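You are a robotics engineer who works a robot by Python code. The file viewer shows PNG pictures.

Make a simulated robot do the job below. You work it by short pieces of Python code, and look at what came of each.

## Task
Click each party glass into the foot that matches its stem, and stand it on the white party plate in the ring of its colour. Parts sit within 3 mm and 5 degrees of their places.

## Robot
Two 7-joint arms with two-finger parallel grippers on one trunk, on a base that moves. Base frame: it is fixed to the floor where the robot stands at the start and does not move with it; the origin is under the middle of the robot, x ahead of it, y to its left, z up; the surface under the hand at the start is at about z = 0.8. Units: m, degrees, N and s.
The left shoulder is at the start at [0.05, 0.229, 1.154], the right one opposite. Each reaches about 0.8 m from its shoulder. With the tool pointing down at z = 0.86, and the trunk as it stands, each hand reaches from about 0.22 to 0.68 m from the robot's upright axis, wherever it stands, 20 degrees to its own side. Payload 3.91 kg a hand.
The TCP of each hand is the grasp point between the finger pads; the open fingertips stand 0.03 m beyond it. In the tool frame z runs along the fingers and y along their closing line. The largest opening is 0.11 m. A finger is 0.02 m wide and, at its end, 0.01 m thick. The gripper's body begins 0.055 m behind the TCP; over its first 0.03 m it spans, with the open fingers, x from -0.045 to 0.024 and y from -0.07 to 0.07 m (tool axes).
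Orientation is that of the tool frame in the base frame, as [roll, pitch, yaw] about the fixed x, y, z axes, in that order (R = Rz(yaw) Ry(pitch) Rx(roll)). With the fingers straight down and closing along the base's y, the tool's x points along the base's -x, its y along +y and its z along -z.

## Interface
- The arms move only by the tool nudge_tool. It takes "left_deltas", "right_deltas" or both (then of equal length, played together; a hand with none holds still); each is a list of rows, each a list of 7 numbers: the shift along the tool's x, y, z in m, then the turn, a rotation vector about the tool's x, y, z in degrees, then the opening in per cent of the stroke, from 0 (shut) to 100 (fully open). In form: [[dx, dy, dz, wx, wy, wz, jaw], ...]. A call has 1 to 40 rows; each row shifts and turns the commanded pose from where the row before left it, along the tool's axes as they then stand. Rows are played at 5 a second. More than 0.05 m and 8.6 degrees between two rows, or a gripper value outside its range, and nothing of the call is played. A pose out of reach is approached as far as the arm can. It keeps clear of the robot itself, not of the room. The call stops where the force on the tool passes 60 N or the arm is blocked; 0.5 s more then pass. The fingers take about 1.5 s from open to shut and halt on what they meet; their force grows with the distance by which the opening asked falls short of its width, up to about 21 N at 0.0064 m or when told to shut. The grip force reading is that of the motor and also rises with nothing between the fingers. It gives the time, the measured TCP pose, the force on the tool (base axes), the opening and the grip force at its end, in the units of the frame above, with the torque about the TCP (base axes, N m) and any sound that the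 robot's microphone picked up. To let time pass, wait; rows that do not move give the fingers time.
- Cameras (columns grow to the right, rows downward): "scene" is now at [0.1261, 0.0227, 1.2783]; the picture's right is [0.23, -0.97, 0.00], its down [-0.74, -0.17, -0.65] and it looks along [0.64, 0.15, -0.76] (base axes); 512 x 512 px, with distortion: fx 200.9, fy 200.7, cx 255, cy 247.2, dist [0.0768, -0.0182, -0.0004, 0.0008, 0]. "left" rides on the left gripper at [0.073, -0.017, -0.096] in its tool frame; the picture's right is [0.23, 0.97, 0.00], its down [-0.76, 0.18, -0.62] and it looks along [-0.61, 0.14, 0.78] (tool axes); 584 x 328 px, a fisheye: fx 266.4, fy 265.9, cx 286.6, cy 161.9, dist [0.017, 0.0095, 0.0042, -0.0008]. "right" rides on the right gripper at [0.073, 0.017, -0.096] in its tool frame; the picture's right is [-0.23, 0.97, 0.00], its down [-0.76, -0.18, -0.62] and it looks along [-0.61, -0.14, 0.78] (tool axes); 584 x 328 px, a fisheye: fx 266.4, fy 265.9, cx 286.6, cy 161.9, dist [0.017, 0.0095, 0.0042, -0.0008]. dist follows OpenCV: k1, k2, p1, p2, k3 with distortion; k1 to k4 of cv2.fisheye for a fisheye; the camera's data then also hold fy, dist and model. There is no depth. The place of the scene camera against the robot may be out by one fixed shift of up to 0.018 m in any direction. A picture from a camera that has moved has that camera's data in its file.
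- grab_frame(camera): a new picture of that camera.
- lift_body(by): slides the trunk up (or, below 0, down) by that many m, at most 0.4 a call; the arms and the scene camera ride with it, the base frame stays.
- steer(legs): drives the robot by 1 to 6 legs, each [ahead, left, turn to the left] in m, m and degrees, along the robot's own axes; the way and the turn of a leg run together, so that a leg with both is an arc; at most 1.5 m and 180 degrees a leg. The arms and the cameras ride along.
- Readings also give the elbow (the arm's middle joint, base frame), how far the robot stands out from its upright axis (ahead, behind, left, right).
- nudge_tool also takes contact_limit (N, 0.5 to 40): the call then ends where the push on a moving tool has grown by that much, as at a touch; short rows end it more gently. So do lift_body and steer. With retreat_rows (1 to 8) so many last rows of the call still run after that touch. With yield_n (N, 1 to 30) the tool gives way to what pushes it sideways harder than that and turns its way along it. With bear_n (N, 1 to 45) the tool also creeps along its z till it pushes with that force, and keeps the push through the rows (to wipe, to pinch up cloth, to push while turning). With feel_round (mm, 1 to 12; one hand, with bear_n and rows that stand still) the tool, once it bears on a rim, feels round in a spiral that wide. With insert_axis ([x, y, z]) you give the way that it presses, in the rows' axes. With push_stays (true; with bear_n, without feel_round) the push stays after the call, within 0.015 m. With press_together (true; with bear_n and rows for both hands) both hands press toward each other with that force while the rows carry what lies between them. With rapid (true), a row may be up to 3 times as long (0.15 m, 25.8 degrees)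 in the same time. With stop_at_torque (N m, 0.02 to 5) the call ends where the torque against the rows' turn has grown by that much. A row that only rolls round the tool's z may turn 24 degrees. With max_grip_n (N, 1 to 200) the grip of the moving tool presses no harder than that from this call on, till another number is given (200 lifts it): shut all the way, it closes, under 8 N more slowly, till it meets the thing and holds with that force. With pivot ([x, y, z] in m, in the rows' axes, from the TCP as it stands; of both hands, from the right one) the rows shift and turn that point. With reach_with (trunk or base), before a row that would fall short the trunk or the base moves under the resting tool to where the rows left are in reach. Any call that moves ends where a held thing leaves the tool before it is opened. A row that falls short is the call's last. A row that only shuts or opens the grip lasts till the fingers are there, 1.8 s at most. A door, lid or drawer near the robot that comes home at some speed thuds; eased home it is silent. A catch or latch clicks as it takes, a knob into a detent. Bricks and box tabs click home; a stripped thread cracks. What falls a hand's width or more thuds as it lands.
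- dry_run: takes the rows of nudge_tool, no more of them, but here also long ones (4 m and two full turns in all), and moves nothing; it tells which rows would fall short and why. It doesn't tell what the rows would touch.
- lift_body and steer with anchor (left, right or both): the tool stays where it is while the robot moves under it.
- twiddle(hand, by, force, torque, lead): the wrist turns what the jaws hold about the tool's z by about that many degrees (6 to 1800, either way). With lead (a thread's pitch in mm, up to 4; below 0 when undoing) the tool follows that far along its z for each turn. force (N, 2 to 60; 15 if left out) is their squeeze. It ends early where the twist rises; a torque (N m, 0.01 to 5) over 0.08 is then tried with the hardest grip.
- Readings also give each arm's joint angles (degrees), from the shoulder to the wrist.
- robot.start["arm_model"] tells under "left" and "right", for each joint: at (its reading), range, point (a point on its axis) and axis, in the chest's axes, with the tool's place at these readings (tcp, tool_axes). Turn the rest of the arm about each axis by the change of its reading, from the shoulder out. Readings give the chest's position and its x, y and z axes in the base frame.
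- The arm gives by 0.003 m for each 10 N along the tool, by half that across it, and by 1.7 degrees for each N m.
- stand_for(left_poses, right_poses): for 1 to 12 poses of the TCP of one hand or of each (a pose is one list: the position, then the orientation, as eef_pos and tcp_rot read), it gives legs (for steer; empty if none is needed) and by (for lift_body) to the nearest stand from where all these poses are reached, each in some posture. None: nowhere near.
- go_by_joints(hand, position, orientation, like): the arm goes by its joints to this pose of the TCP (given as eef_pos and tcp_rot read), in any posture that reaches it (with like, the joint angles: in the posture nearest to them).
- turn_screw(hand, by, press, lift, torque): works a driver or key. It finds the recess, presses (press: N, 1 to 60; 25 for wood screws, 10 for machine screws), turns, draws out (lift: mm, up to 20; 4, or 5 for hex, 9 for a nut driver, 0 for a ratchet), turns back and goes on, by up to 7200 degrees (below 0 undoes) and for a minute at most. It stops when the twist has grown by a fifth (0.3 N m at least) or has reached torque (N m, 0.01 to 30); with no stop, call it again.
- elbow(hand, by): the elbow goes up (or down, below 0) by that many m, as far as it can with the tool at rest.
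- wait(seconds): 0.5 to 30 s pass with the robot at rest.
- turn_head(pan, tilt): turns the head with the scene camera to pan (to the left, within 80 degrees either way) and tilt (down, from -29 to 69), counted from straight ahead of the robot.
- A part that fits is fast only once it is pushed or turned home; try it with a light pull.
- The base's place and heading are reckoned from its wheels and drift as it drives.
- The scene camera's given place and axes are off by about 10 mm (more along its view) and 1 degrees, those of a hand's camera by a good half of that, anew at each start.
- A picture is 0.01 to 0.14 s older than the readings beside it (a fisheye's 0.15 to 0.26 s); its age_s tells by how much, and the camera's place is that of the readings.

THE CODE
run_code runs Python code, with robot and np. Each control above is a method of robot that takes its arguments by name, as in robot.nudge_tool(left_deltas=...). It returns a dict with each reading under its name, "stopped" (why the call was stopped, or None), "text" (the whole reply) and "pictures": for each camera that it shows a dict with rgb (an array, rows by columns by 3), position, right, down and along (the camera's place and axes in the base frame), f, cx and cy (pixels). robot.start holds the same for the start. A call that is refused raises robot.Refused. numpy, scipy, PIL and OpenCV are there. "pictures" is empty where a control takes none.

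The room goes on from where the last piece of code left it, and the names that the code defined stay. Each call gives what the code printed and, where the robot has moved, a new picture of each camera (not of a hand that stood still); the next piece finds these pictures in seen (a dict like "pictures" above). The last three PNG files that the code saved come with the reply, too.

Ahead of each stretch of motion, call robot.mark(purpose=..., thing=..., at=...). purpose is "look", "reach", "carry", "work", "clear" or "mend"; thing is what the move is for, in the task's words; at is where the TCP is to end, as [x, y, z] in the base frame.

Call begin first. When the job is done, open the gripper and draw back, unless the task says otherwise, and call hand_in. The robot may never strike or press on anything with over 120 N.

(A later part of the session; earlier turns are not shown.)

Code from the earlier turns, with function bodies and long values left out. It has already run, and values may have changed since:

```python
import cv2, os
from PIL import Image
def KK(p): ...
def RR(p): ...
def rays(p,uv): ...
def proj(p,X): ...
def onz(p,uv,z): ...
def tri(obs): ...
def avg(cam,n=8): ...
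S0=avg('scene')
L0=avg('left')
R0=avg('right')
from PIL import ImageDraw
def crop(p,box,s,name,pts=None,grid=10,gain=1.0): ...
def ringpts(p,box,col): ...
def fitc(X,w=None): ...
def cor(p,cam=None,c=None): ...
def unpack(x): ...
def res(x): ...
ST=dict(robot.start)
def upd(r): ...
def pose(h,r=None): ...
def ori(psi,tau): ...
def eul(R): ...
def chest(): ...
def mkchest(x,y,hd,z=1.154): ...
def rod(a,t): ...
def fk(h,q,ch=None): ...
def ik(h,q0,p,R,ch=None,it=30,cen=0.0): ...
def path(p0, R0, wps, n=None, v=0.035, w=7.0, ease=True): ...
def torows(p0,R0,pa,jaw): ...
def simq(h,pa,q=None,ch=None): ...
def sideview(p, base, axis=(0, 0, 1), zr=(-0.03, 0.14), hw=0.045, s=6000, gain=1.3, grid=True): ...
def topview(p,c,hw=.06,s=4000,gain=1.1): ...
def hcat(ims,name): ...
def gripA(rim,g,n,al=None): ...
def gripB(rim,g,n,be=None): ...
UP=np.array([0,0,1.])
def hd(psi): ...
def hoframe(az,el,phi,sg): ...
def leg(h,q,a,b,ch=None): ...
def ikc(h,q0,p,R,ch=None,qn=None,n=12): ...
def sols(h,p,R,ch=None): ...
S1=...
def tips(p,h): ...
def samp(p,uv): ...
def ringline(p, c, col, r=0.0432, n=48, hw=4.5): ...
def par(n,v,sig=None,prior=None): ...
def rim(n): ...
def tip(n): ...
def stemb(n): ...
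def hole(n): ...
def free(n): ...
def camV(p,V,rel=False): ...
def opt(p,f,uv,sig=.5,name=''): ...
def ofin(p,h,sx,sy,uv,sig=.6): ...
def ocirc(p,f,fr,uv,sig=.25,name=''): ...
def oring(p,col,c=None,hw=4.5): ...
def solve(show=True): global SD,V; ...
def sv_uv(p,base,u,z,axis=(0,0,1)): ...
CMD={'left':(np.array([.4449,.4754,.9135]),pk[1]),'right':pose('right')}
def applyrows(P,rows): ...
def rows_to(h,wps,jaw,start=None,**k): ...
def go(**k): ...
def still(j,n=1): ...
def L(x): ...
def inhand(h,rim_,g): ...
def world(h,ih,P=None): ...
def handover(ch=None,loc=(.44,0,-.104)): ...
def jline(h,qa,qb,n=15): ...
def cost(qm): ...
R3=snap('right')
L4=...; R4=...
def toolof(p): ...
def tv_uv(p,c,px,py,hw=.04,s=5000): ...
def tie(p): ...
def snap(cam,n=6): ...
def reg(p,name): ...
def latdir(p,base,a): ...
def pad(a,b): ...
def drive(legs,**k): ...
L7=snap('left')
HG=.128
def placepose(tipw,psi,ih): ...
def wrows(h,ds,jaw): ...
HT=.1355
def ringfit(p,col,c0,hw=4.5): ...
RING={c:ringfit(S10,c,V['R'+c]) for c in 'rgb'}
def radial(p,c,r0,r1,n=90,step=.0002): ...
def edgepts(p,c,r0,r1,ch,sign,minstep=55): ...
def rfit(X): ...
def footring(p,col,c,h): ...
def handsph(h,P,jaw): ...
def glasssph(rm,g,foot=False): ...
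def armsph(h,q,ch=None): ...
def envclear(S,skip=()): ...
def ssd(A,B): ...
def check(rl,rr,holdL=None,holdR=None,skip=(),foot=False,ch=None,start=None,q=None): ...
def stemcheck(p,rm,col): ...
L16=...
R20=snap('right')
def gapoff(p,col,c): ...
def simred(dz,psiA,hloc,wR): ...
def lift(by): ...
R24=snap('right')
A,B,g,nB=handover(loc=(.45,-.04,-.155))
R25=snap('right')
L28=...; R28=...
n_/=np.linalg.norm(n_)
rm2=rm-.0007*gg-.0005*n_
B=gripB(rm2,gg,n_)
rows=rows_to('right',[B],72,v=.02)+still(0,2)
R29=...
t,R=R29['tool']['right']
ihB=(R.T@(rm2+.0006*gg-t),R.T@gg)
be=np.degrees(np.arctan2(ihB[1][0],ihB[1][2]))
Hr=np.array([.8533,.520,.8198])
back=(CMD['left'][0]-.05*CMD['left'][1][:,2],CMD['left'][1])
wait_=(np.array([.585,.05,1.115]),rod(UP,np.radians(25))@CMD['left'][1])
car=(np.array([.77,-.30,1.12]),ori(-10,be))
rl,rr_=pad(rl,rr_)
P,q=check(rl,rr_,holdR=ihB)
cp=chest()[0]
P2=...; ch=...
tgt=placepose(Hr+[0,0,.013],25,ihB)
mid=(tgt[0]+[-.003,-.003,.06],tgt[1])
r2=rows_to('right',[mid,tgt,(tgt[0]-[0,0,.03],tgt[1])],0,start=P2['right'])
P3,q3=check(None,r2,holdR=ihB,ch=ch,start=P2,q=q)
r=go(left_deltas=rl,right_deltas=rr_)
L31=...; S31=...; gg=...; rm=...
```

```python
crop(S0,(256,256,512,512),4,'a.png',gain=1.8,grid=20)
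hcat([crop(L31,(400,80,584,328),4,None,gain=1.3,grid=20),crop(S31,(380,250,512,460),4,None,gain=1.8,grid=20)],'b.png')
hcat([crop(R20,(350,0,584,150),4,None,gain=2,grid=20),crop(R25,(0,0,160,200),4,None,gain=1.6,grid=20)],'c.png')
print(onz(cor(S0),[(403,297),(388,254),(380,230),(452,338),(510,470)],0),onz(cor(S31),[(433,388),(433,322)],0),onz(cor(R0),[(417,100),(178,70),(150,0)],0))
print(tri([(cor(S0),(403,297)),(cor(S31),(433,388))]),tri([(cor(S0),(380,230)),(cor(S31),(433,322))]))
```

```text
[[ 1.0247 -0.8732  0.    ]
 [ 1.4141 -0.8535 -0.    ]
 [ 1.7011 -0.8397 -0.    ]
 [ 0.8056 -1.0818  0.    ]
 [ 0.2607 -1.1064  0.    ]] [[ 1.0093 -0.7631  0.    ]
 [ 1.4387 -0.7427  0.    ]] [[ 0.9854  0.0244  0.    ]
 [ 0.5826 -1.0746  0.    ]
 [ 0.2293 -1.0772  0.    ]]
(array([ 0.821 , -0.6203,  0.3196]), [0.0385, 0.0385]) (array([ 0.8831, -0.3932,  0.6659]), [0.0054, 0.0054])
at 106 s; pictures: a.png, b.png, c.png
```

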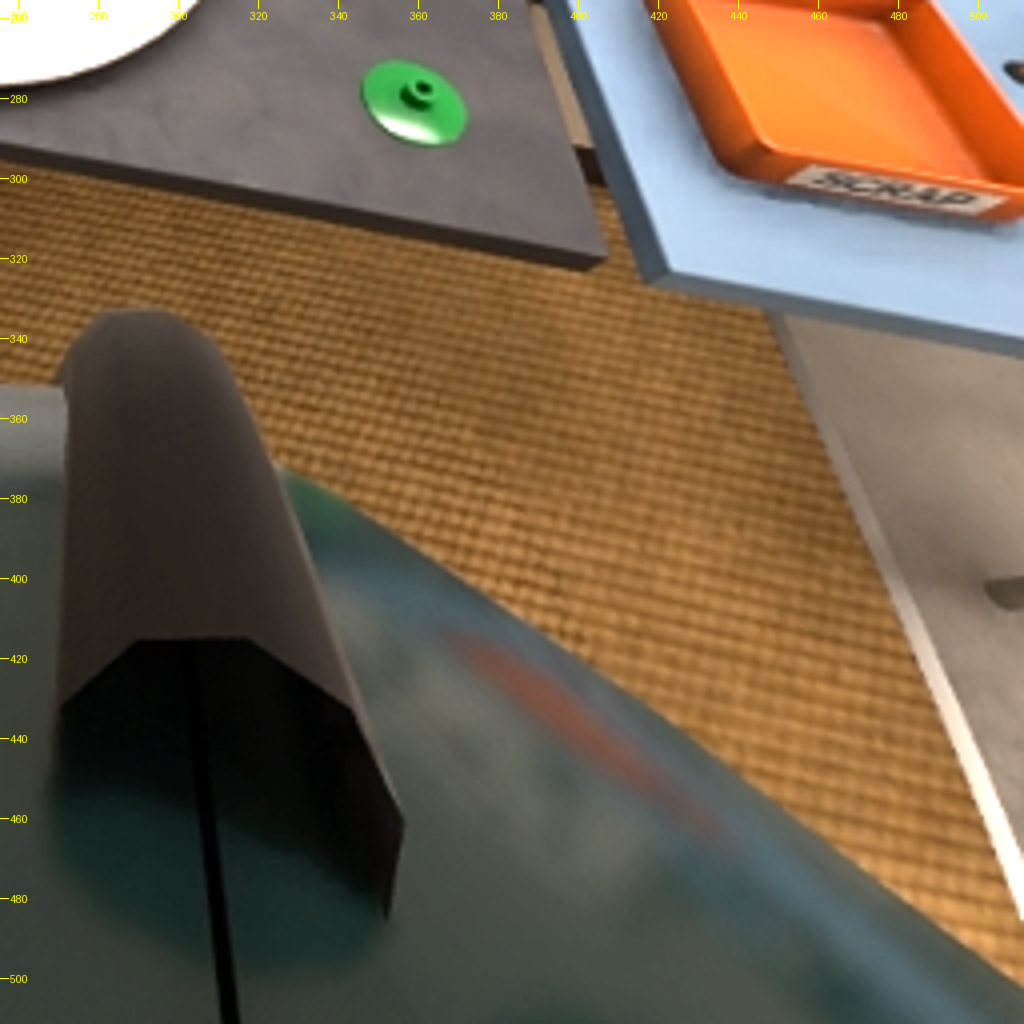

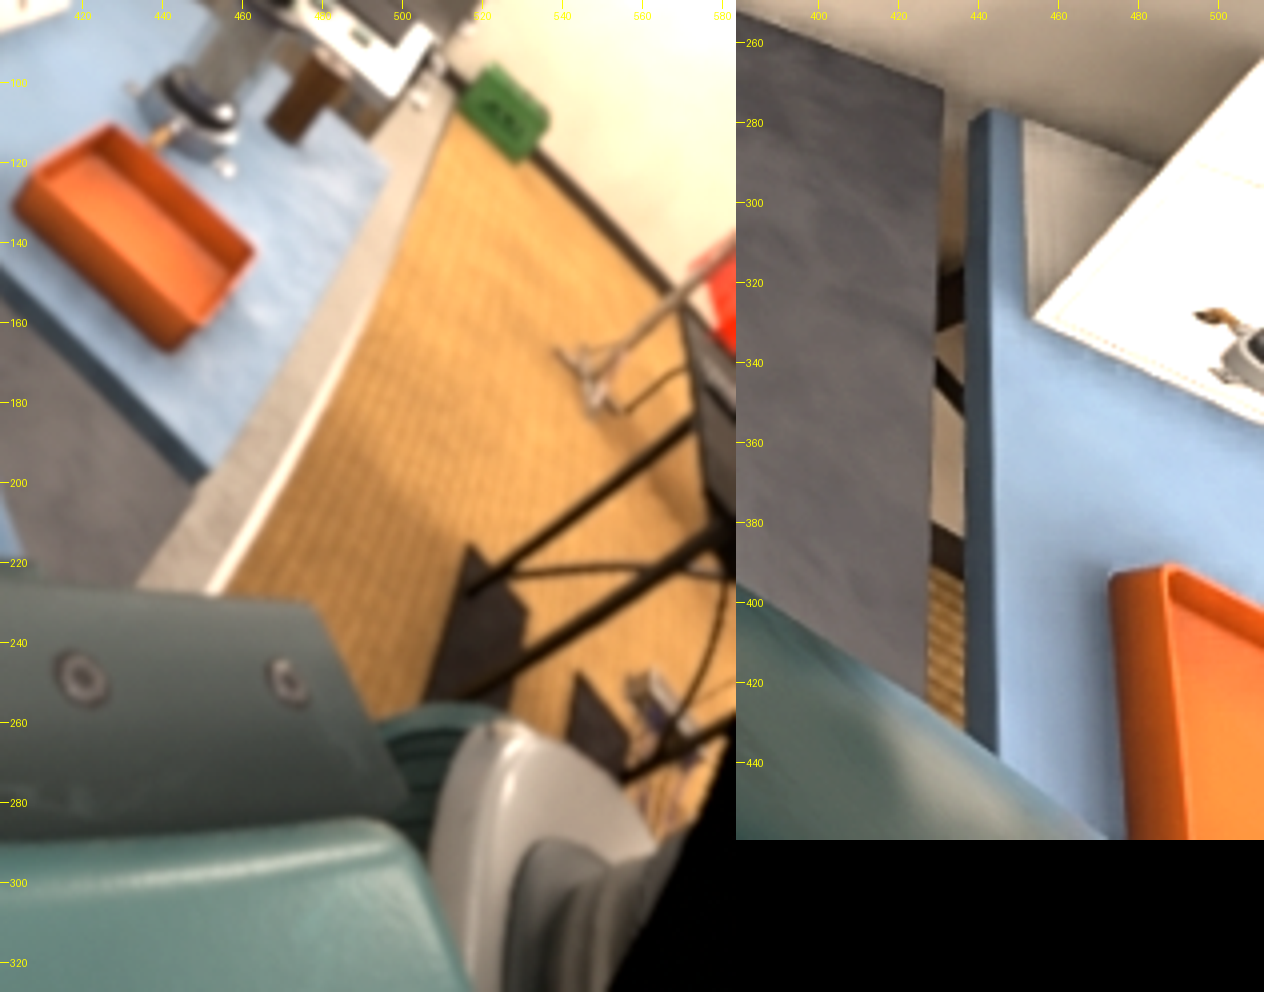

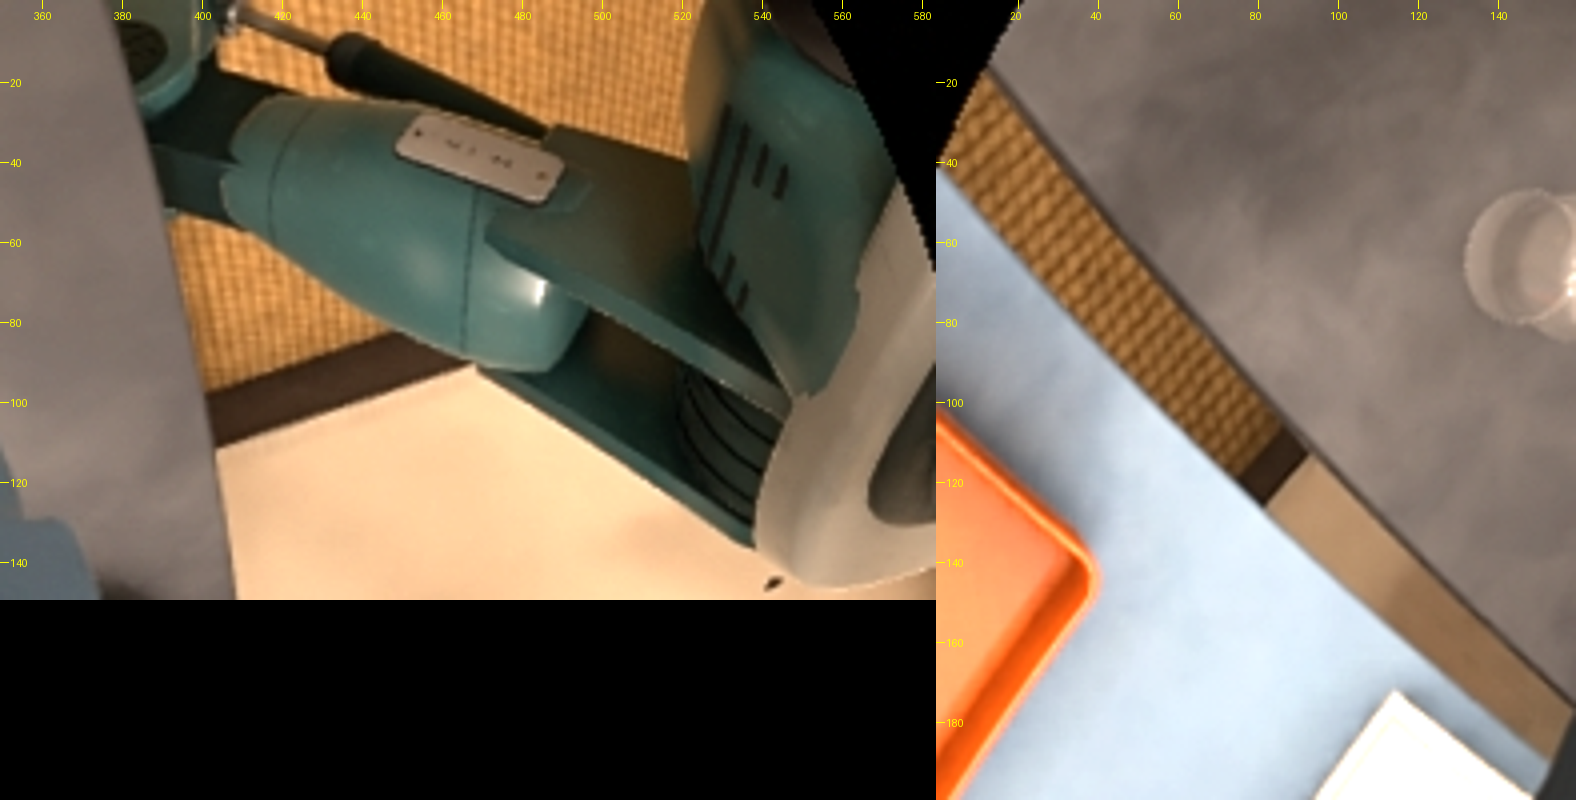

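```python
def floorview(p,z=.08,c=(0,-.3),hw=1.0,s=350):
    xx,yy=np.meshgrid(np.arange(hw,-hw,-1/s),np.arange(hw,-hw,-1/s),indexing='ij')
    X=np.array([c[0],c[1],z])+np.stack([xx,yy,0*xx],-1)
    uv=proj(cor(p),X.reshape(-1,3)).reshape(*xx.shape,2).astype(np.float32)
    im=Image.fromarray(np.clip(cv2.remap(p['rgbf'].astype(np.float32),uv[...,0],uv[...,1],cv2.INTER_LINEAR)*1.5,0,255).astype(np.uint8));d=ImageDraw.Draw(im)
    f=lambda x,y:((hw-(y-c[1]))*s,(hw-(x-c[0]))*s)
    for x in np.arange(-1,1.1,.2):
        for y in np.arange(-1.4,1.5,.2):
            a,b=f(x,y);d.ellipse([a-1,b-1,a+1,b+1],fill='yellow');d.text((a+2,b),'%.1f,%.1f'%(x,y),fill='white')
    M=rod(UP,np.radians(20.6));Q=[np.array([.175,-.059,0])+M@np.array([a*.295,b*.295,0]) for a,b in((1,1),(1,-1),(-1,-1),(-1,1),(1,1))]
    d.line([f(*q[:2]) for q in Q],fill='cyan');return im
hcat([floorview(L4),floorview(L16)],'a.png')
hcat([floorview(S1,c=(.1,.2)),floorview(R20,c=(.1,.2))],'b.png')
```

```text
at 106 s; pictures: a.png, b.png
```

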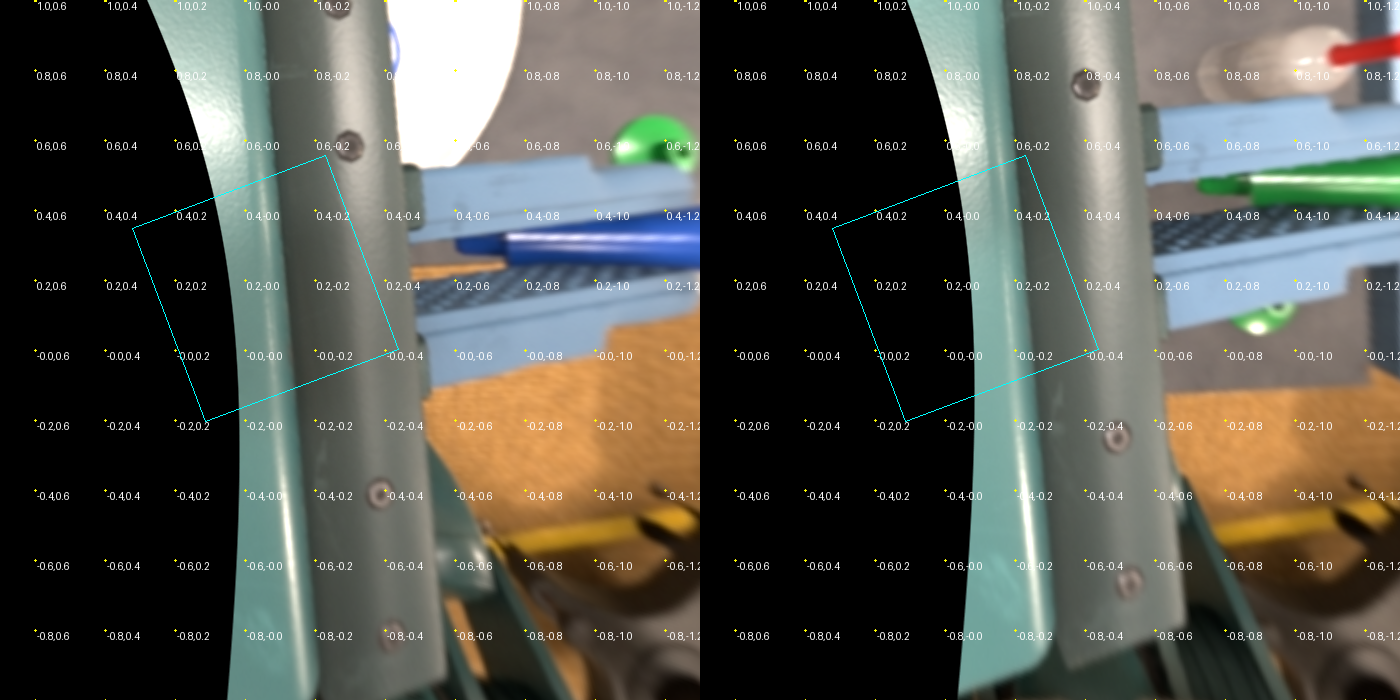

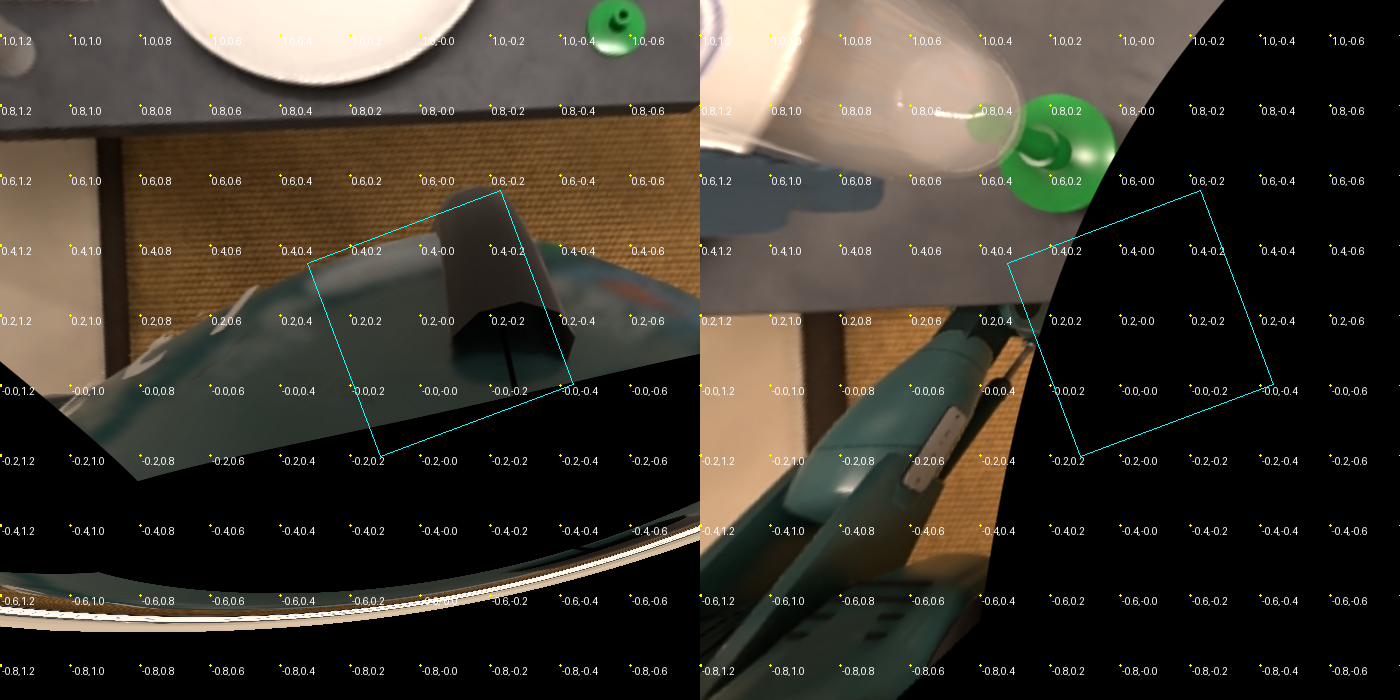

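```python
hcat([floorview(p,c=(.2,.1),hw=.9,s=300) for p in(R3,R4,L0)],'a.png')
hcat([floorview(p,c=(.2,.1),hw=.9,s=300) for p in(S31,R0,L31)],'b.png')
T=placepose(Hr-[0,0,.012],25,ihB);T2=placepose(RING['r']+[0,0,HT-HG],60,ihB)
f=lambda T:L(T[0])+L(eul(T[1]))
print(robot.stand_for(right_poses=[f(T)]))
print(robot.stand_for(right_poses=[f(T),f(T2)]))
for hdg in(0,10,20):
  for bx,by in((.175,.35),(.175,.42),(.175,.48),(.21,.35),(.21,.42),(.24,.35),(.24,.42)):
    ch=mkchest(bx,by,hdg,1.249);q,e=ik('right',[80,25,-90,60,75,-65,40],*T,ch,it=80);q2,e2=ik('right',q,*T2,ch,it=80)
    print((bx,by,hdg),q.round(),round(e,4),envclear(armsph('right',q,ch)),q2.round(),round(e2,4))
```

```text
{'stopped': None, 'text': 'legs: [[0.15, 0.45, 0.0], [0.0, 0.0, 30.0]]\nby: -0.1', 'legs': [[0.15, 0.45, 0.0], [0.0, 0.0, 30.0]], 'by': -0.1, 'pictures': {}}
{'stopped': None, 'text': 'legs: [[0.225, 0.525, 0.0]]\nby: -0.1', 'legs': [[0.225, 0.525, 0.0]], 'by': -0.1, 'pictures': {}}
(0.175, 0.35, 0) [ 71. -23. -88.   7.  71. -56.  15.] 0.1334 (np.float64(-0.015), 'card') [ 68.  -4. -87.   2. 105. -98. -68.] 0.2022
(0.175, 0.42, 0) [ 72. -23. -88.   6.  76. -56.   7.] 0.0701 (np.float64(-0.011), 'card') [  67.    8.  -82.    2.  107. -101.  -81.] 0.1979
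(0.175, 0.48, 0) [ 73. -20. -88.   4.  81. -56.   0.] 0.0378 (np.float64(-0.001), 'card') [  66.   18.  -78.    2.  107. -102.  -90.] 0.1862
(0.21, 0.35, 0) [ 71. -23. -78.  15.  58. -52.  20.] 0.0683 (np.float64(0.003), 'card') [ 61.  59. -90. 127.  59. -60.  12.] 0.0001
(0.21, 0.42, 0) [ 73. -23. -90.  10.  76. -54.  11.] 0.0179 (np.float64(0.01), 'card') [  78.   70. -109.  126.   68.  -48.    0.] 0.0
(0.24, 0.35, 0) [ 73. -23. -97.  17.  76. -53.  25.] 0.0595 (np.float64(0.009), 'card') [  86.   57. -121.  132.   54.  -48.   26.] 0.0
(0.24, 0.42, 0) [ 73. -20. -92.  20.  74. -58.  19.] 0.0 (np.float64(0.014), 'card') [  77.   74. -111.  131.   63.  -48.    4.] 0.0
(0.175, 0.35, 10) [ 72. -22. -88.   3.  76. -56.  13.] 0.0628 (np.float64(-0.008), 'card') [  65.    7.  -85.    2.  110. -101.  -71.] 0.2287
(0.175, 0.42, 10) [ 74. -17. -89.   2.  81. -56.   6.] 0.0188 (np.float64(0.009), 'card') [  63.   20.  -79.    2.  112. -104.  -86.] 0.2217
(0.175, 0.48, 10) [ 75.   3. -90.  31.  77. -57.  17.] 0.0 (np.float64(0.014), 'card') [  71.   91. -103.  122.   79.  -44.  -19.] 0.0001
(0.21, 0.35, 10) [ 73. -22. -89.   7.  75. -56.  17.] 0.024 (np.float64(0.008), 'card') [  63.    7.  -85.    2.  110. -104.  -73.] 0.2521
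(0.21, 0.42, 10) [ 75.  -2. -92.  35.  73. -58.  27.] 0.0 (np.float64(0.019), 'card') [  74.   86. -110.  132.   63.  -46.    3.] 0.0
(0.24, 0.35, 10) [ 74. -17. -92.  20.  73. -58.  26.] 0.0 (np.float64(0.019), 'card') [  76.   73. -115.  139.   47.  -51.   28.] 0.0
(0.24, 0.42, 10) [ 75.   4. -95.  50.  70. -60.  38.] 0.0 (np.float64(0.026), 'card') [  75.   89. -113.  137.   57.  -45.    6.] 0.0
(0.175, 0.35, 20) [ 75. -13. -90.   2.  81. -56.  13.] 0.0136 (np.float64(0.01), 'card') [  61.   19.  -80.    2.  113. -104.  -77.] 0.252
(0.175, 0.42, 20) [ 75.  12. -92.  42.  74. -58.  30.] 0.0 (np.float64(0.021), 'card') [  69.   98. -106.  131.   66.  -41.   -1.] 0.0
(0.175, 0.48, 20) [ 75.  24. -92.  55.  73. -58.  32.] 0.0001 (np.float64(0.023), 'card') [  66.  106. -104.  126.   79.  -37.  -21.] 0.0
(0.21, 0.35, 20) [ 75.   2. -93.  36.  72. -59.  35.] 0.0 (np.float64(0.023), 'card') [  72.   87. -112.  140.   47.  -48.   26.] 0.0001
(0.21, 0.42, 20) [ 75.  18. -94.  57.  69. -60.  41.] 0.0 (np.float64(0.031), 'card') [  68.  102. -110.  137.   59.  -40.    4.] 0.0
(0.24, 0.35, 20) [ 76.   7. -95.  50.  68. -61.  45.] 0.0 (np.float64(0.036), 'card') [  66.   88. -111.  144.   40.  -49.   31.] 0.0036
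(0.24, 0.42, 20) [ 76.  21. -96.  67.  66. -61.  49.] 0.0 (np.float64(0.043), 'card') [  67.  105. -113.  141.   51.  -39.    8.] 0.0
at 106 s; pictures: scene, a.png, b.png
```

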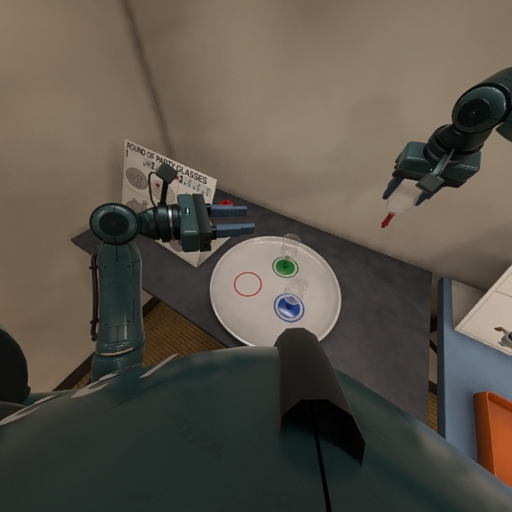

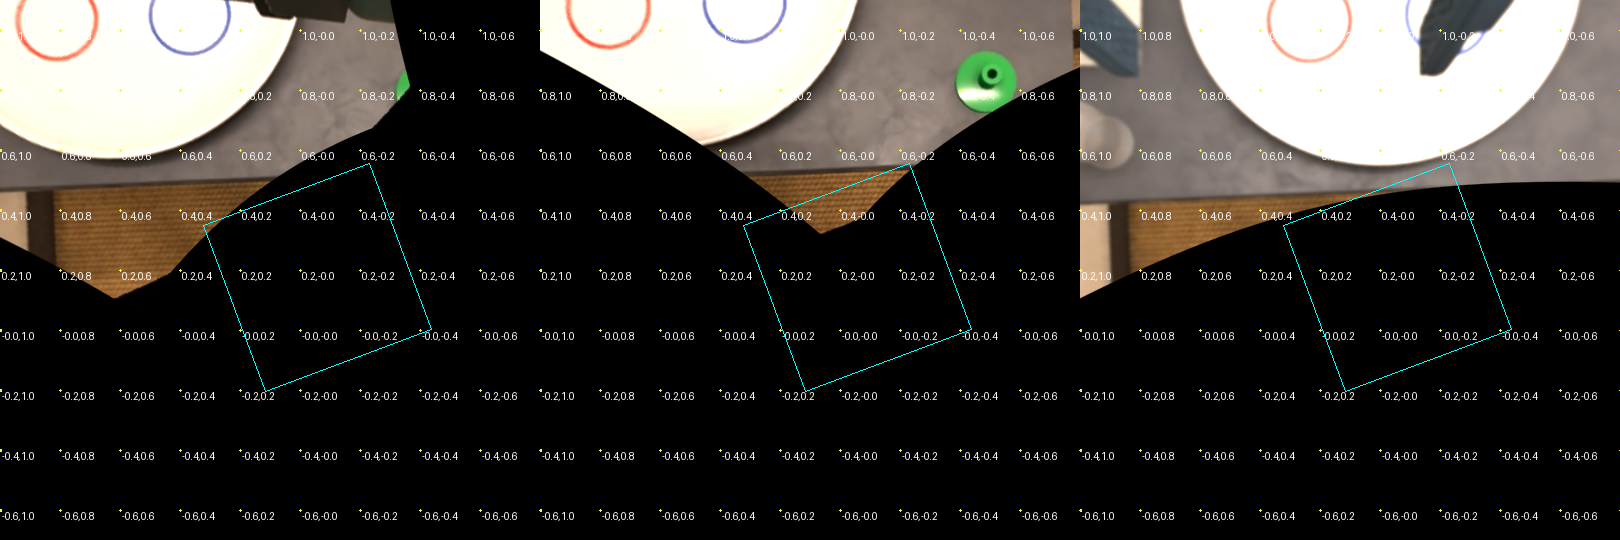

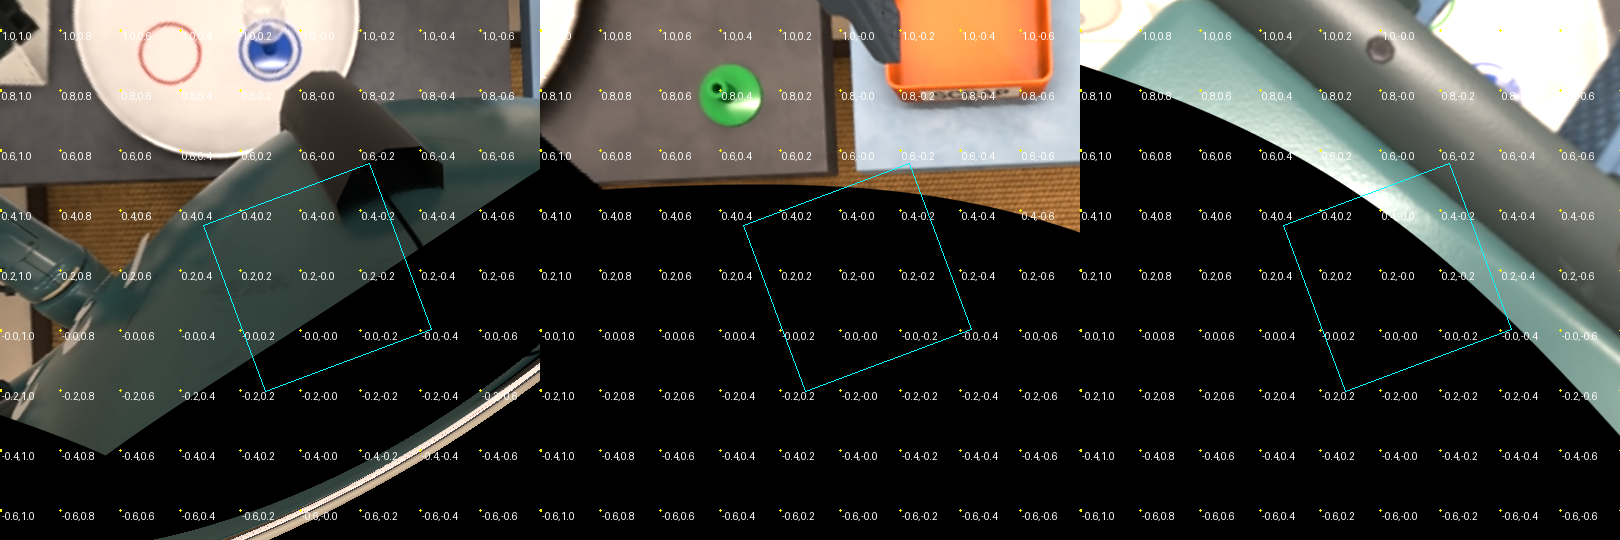

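```python
cp,cR=chest();q={h:np.array(ST[h+'_joint angles']) for h in CMD}
for hdg,dy in[(20.6,.1),(20.6,.2),(20.6,.3),(20.6,.39),(28,.39),(35,.39)]:
    ch=mkchest(cp[0],cp[1]+dy,hdg,cp[2]);M=ch[1]@cR.T;P2={h:(ch[0]+M@(pose(h)[0]-cp),M@pose(h)[1]) for h in CMD}
    S={h:np.r_[handsph(h,P2[h],50),armsph(h,q[h],ch)] for h in P2};S['right']=np.r_[S['right'],glasssph(*world('right',ihB,P2['right']))]
    print(hdg,dy,envclear(S['left']),envclear(S['right']),(S['left'][:,1]+S['left'][:,3]).max().round(3))
    assert min(envclear(S['left'])[0],envclear(S['right'])[0])>.06
a=np.radians(20.6)
robot.mark(purpose='carry',thing='red party glass to the red foot',at=L(tgt[0]))
drive([[float(.39*np.sin(a)),float(.39*np.cos(a)),0],[0,0,14.4]])
L32=snap('left');S32=snap('scene');R32=snap('right')
hcat([topview(cor(R32),Hr,hw=.05,s=4000)]+[topview(cor(S32),RING[c],hw=.06,s=3300) for c in 'rgb'],'b.png')
```

```text
20.6 0.1 (np.float64(0.128), 'card') (np.float64(0.106), 'wall') 0.455
20.6 0.2 (np.float64(0.108), 'card') (np.float64(0.101), 'wall') 0.555
20.6 0.3 (np.float64(0.108), 'card') (np.float64(0.096), 'wall') 0.655
20.6 0.39 (np.float64(0.108), 'card') (np.float64(0.092), 'wall') 0.745
28 0.39 (np.float64(0.14), 'card') (np.float64(0.085), 'wall') 0.768
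35 0.39 (np.float64(0.175), 'card') (np.float64(0.088), 'wall') 0.784
stopped in leg 1: the robot was blocked (the scanner: something stands in the base's way); the commanded pose is now the measured one clock: 111.8
left_eef_pos: [0.5173, 0.2805, 1.1163]
left_tcp_rot: [-179.6, -79.6, -39.9]
left_wrist_force: [-0.6, 0.1, -0.6]
left_ft_torque: [-0.02, 0.02, -0.01]
left_gripper_width: 0.0436
left_grasp_force: 0.1
left_joint angles: [5.4, -0.1, 9.8, 131.7, 67.5, -84.8, 139.6]
left_elbow: [0.1856, 0.287, 0.9417]
right_eef_pos: [0.8136, 0.0192, 1.1188]
right_tcp_rot: [-180.0, 20.1, -169.2]
right_wrist_force: [0.4, 0.1, -1.3]
right_ft_torque: [-0.02, -0.02, 0.0]
right_gripper_width: 0.0532
right_grasp_force: 18.1
right_joint angles: [93.7, 41.0, -87.2, 83.9, 76.3, -83.4, 53.2]
right_elbow: [0.6015, -0.2575, 1.2665]
the trunk leant on something, up to 35 N
trunk travel left (down, up): [-0.471, 0.032]
robot x, y, heading: [0.1776, 0.0301, 20.9]
stands out: [0.617, 0.295, 0.325, 0.481]
chest position: [0.175, 0.0328, 1.2496]
chest axes: [[0.9359, 0.3524, 0.0], [-0.3524, 0.9359, 0.0], [0.0, 0.0, 1.0]]
head pan, tilt: [13.2, 49.2]
stops so far: 2
stopped in leg 1: the robot was blocked (the scanner: something stands in the base's way); the commanded pose is now the measured one
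left [-0.0003  0.0031  0.0013]
right [-0.004   0.0002 -0.0012]
at 112 s; pictures: scene, right, left, b.png
```

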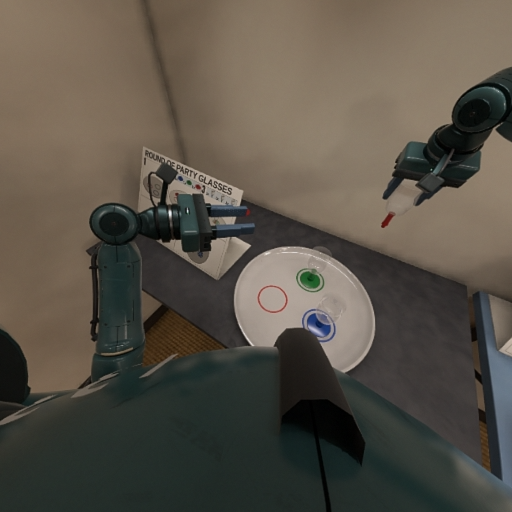

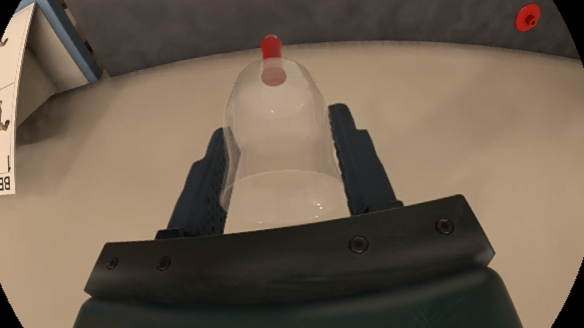

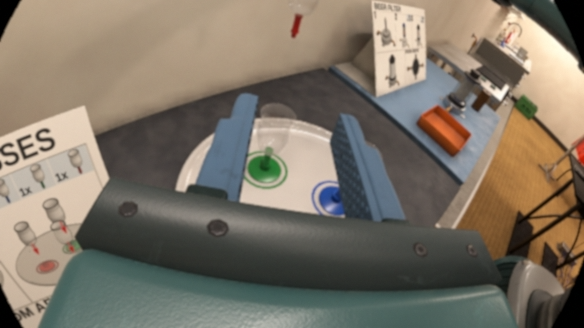

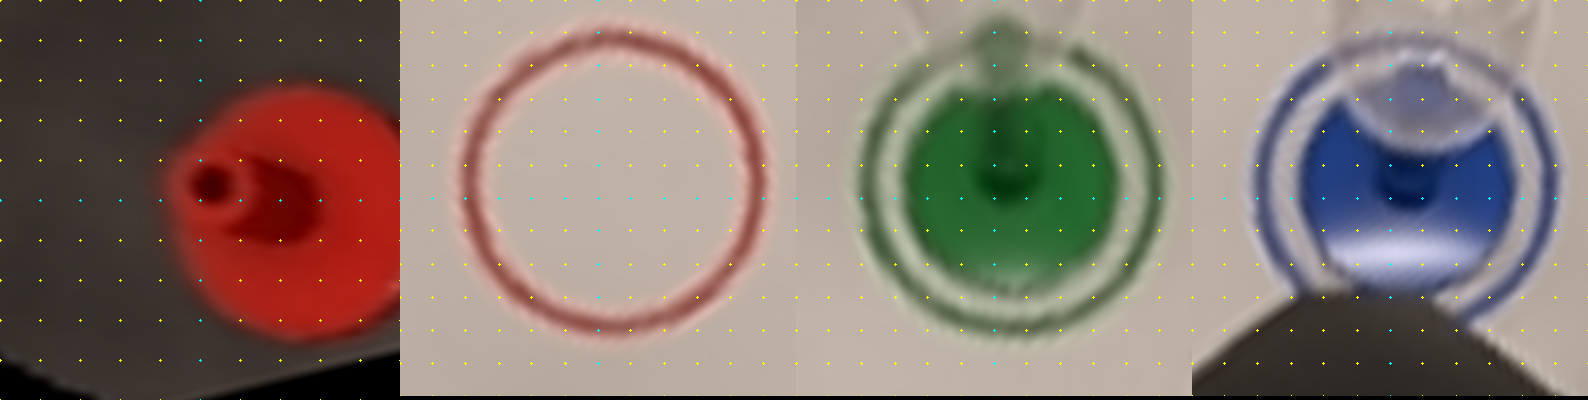

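```python
def relcam(p):
    q=cor(p);b=p['base'];M=rod(UP,-np.radians(b[2] if abs(b[2])>2 else 0));o=np.r_[b[:2],0]
    if abs(b[0]-.178)<.002 and abs(b[2])<2: o=np.array([.176,-.059,0])
    q['position']=M@(q['position']-o)
    for a in('right','down','along'): q[a]=M@q[a]
    return q
def xzview(p,y,s=900,dz=0):
    zz,xx=np.meshgrid(np.arange(1.15,.3,-1/s),np.arange(-.2,.4,1/s),indexing='ij')
    X=np.stack([xx,0*xx+y,zz+dz],-1);uv=proj(relcam(p),X.reshape(-1,3)).reshape(*xx.shape,2).astype(np.float32)
    im=Image.fromarray(np.clip(cv2.remap(p['rgbf'].astype(np.float32),uv[...,0],uv[...,1],cv2.INTER_CUBIC)*1.8,0,255).astype(np.uint8));d=ImageDraw.Draw(im)
    for x in np.arange(-.1,.4,.1):
        for z in np.arange(.4,1.15,.1):
            a,b=(x+.2)*s,(1.15-z)*s;d.ellipse([a-1,b-1,a+1,b+1],fill='yellow');d.text((a+2,b),'%.1f,%.1f'%(x,z),fill='yellow')
    return im
hcat([xzview(R20,-.07),xzview(L4,-.07),xzview(L28,-.07)],'a.png')
hcat([xzview(R20,0),xzview(L4,0),xzview(L28,0)],'b.png')
hcat([crop(p,(384,150,584,328),3,None,gain=2,grid=20) for p in(L4,L16,L28)],'c.png')
```

```text
at 112 s; pictures: a.png, b.png, c.png
```

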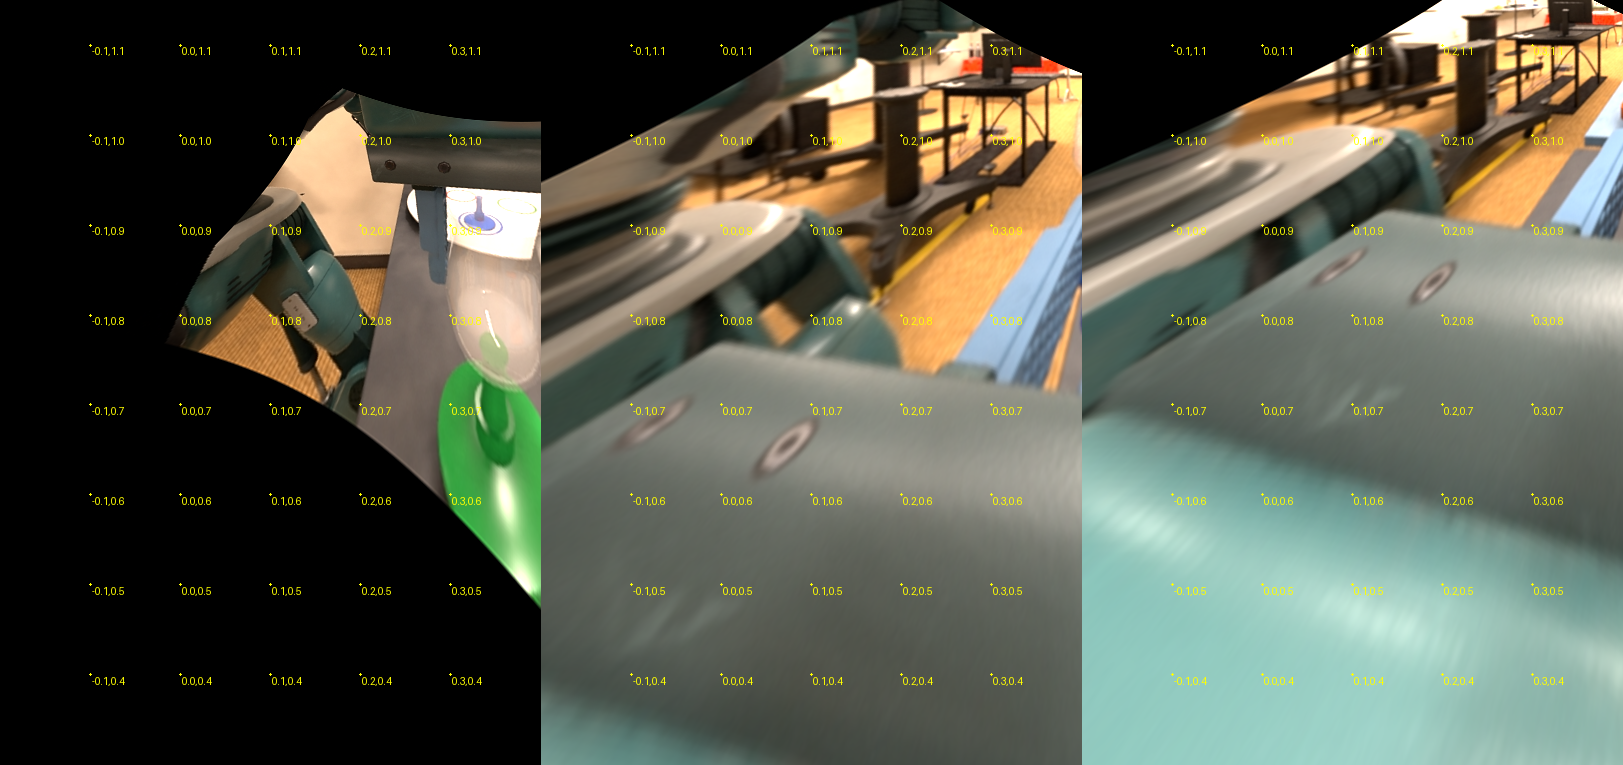

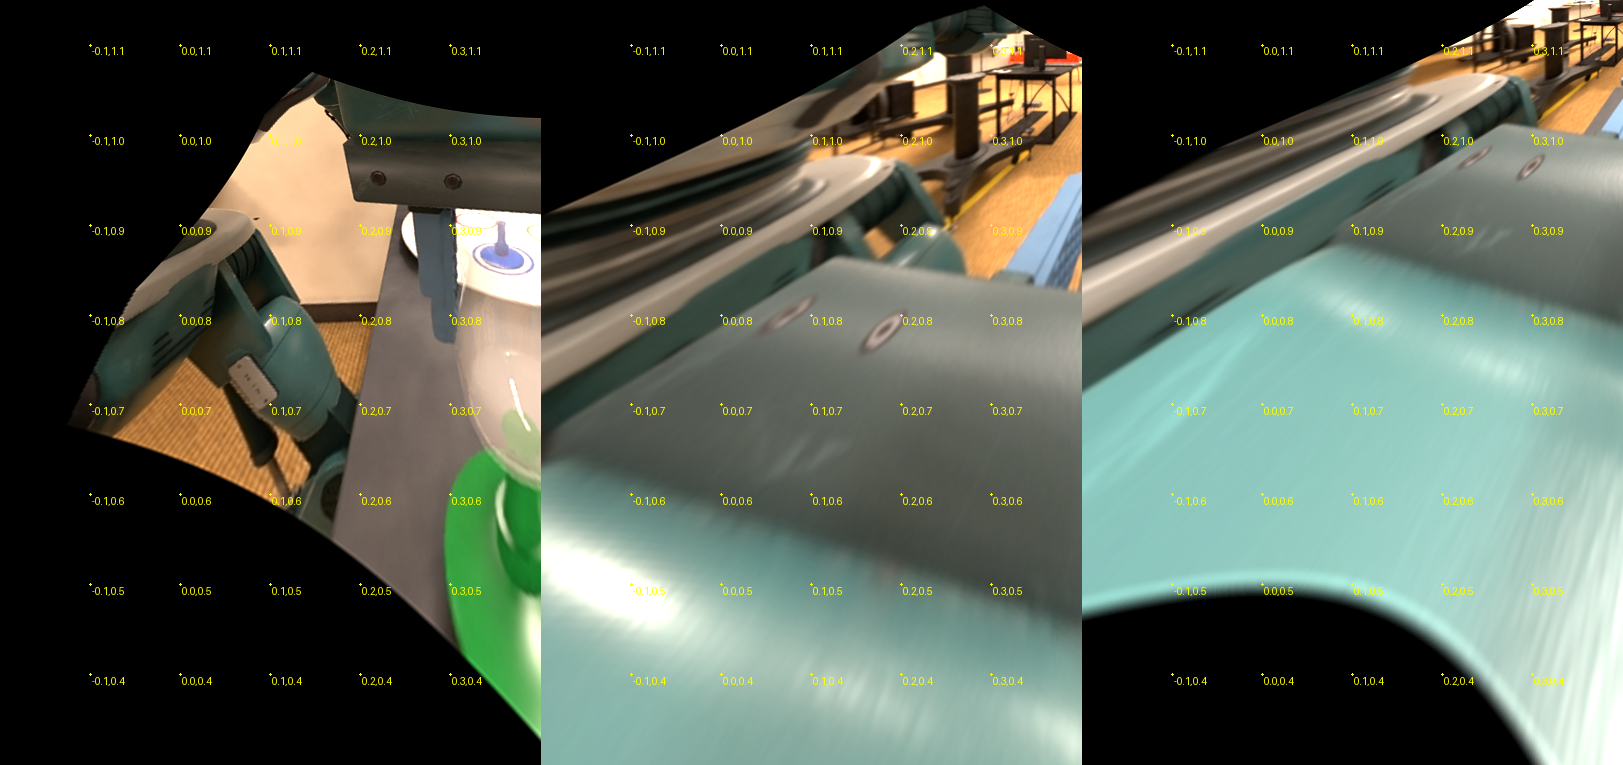

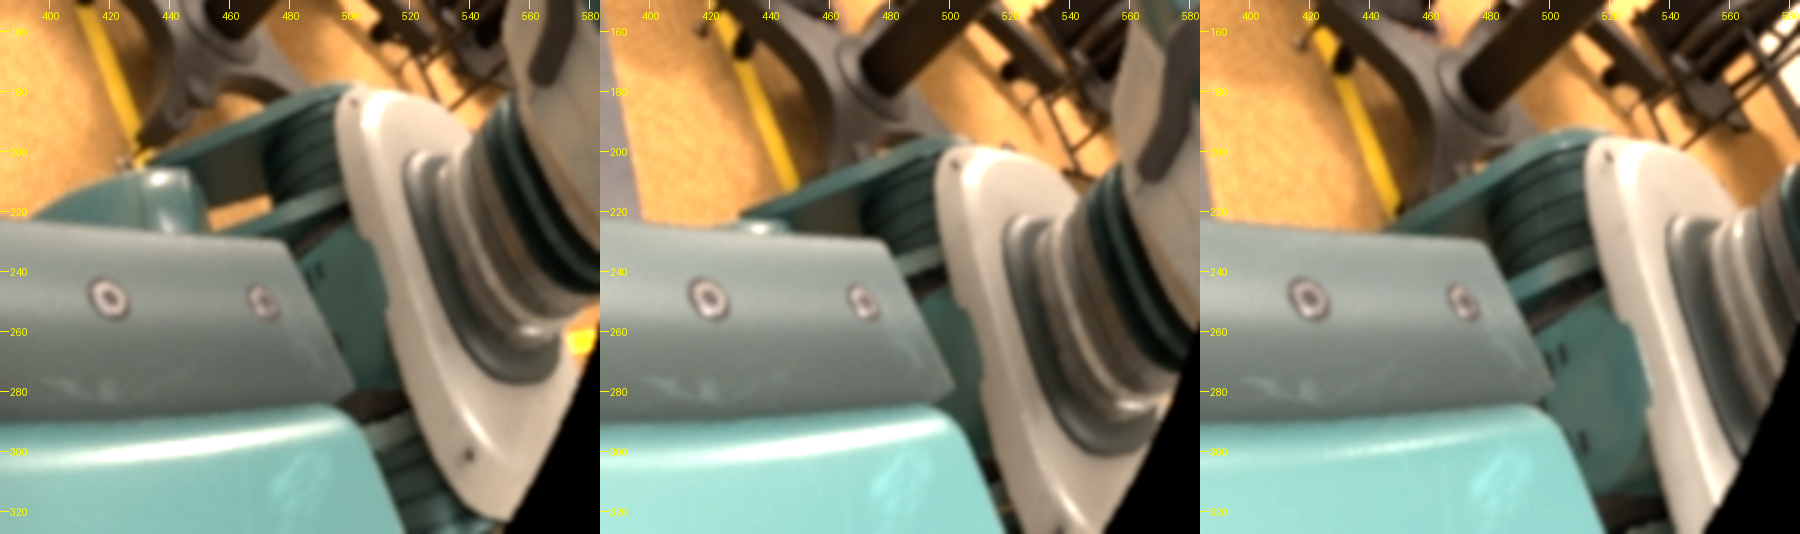

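```python
def trim(obs):
    A=np.zeros((3,3));b=np.zeros(3);Ls=[]
    for p,uv,m in obs:
        q=relcam(p);d=rays(q,uv)[0]*[1,m,1];o=q['position']*[1,m,1];M=np.eye(3)-np.outer(d,d);A+=M;b+=M@o;Ls.append((M,o))
    x=np.linalg.solve(A,b);return x,[round(float(np.linalg.norm(M@(x-o))),4) for M,o in Ls]
print('screw',trim([(L4,(501.5,184),1),(L4,(539.5,301),-1),(L16,(501.8,204),1)]))
print('outer bracket corner',trim([(L4,(431,203),1),(L16,(430,221),1),(R20,(468,90),-1)]))
hcat([xzview(R20,.11),xzview(R20,.16),xzview(L4,-.16)],'a.png')
hcat([xzview(L28,-.16),xzview(L32,-.16),crop(L32,(384,128,584,328),3,None,gain=2,grid=20)],'b.png')
print(onz(cor(S32),[(146,293),(228,347)],.8),onz(cor(L32),[(437,225),(458,187)],.8))
```

```text
screw (array([ 0.0062, -0.116 ,  0.8679]), [0.0016, 0.0001, 0.0015])
outer bracket corner (array([ 0.0287, -0.1908,  0.6706]), [0.0059, 0.0027, 0.0052])
[[0.3678 0.5227 0.8   ]
 [0.3851 0.2161 0.8   ]] [[ 0.3908 -0.1326  0.8   ]
 [ 0.4083 -0.3081  0.8   ]]
at 112 s; pictures: a.png, b.png
```

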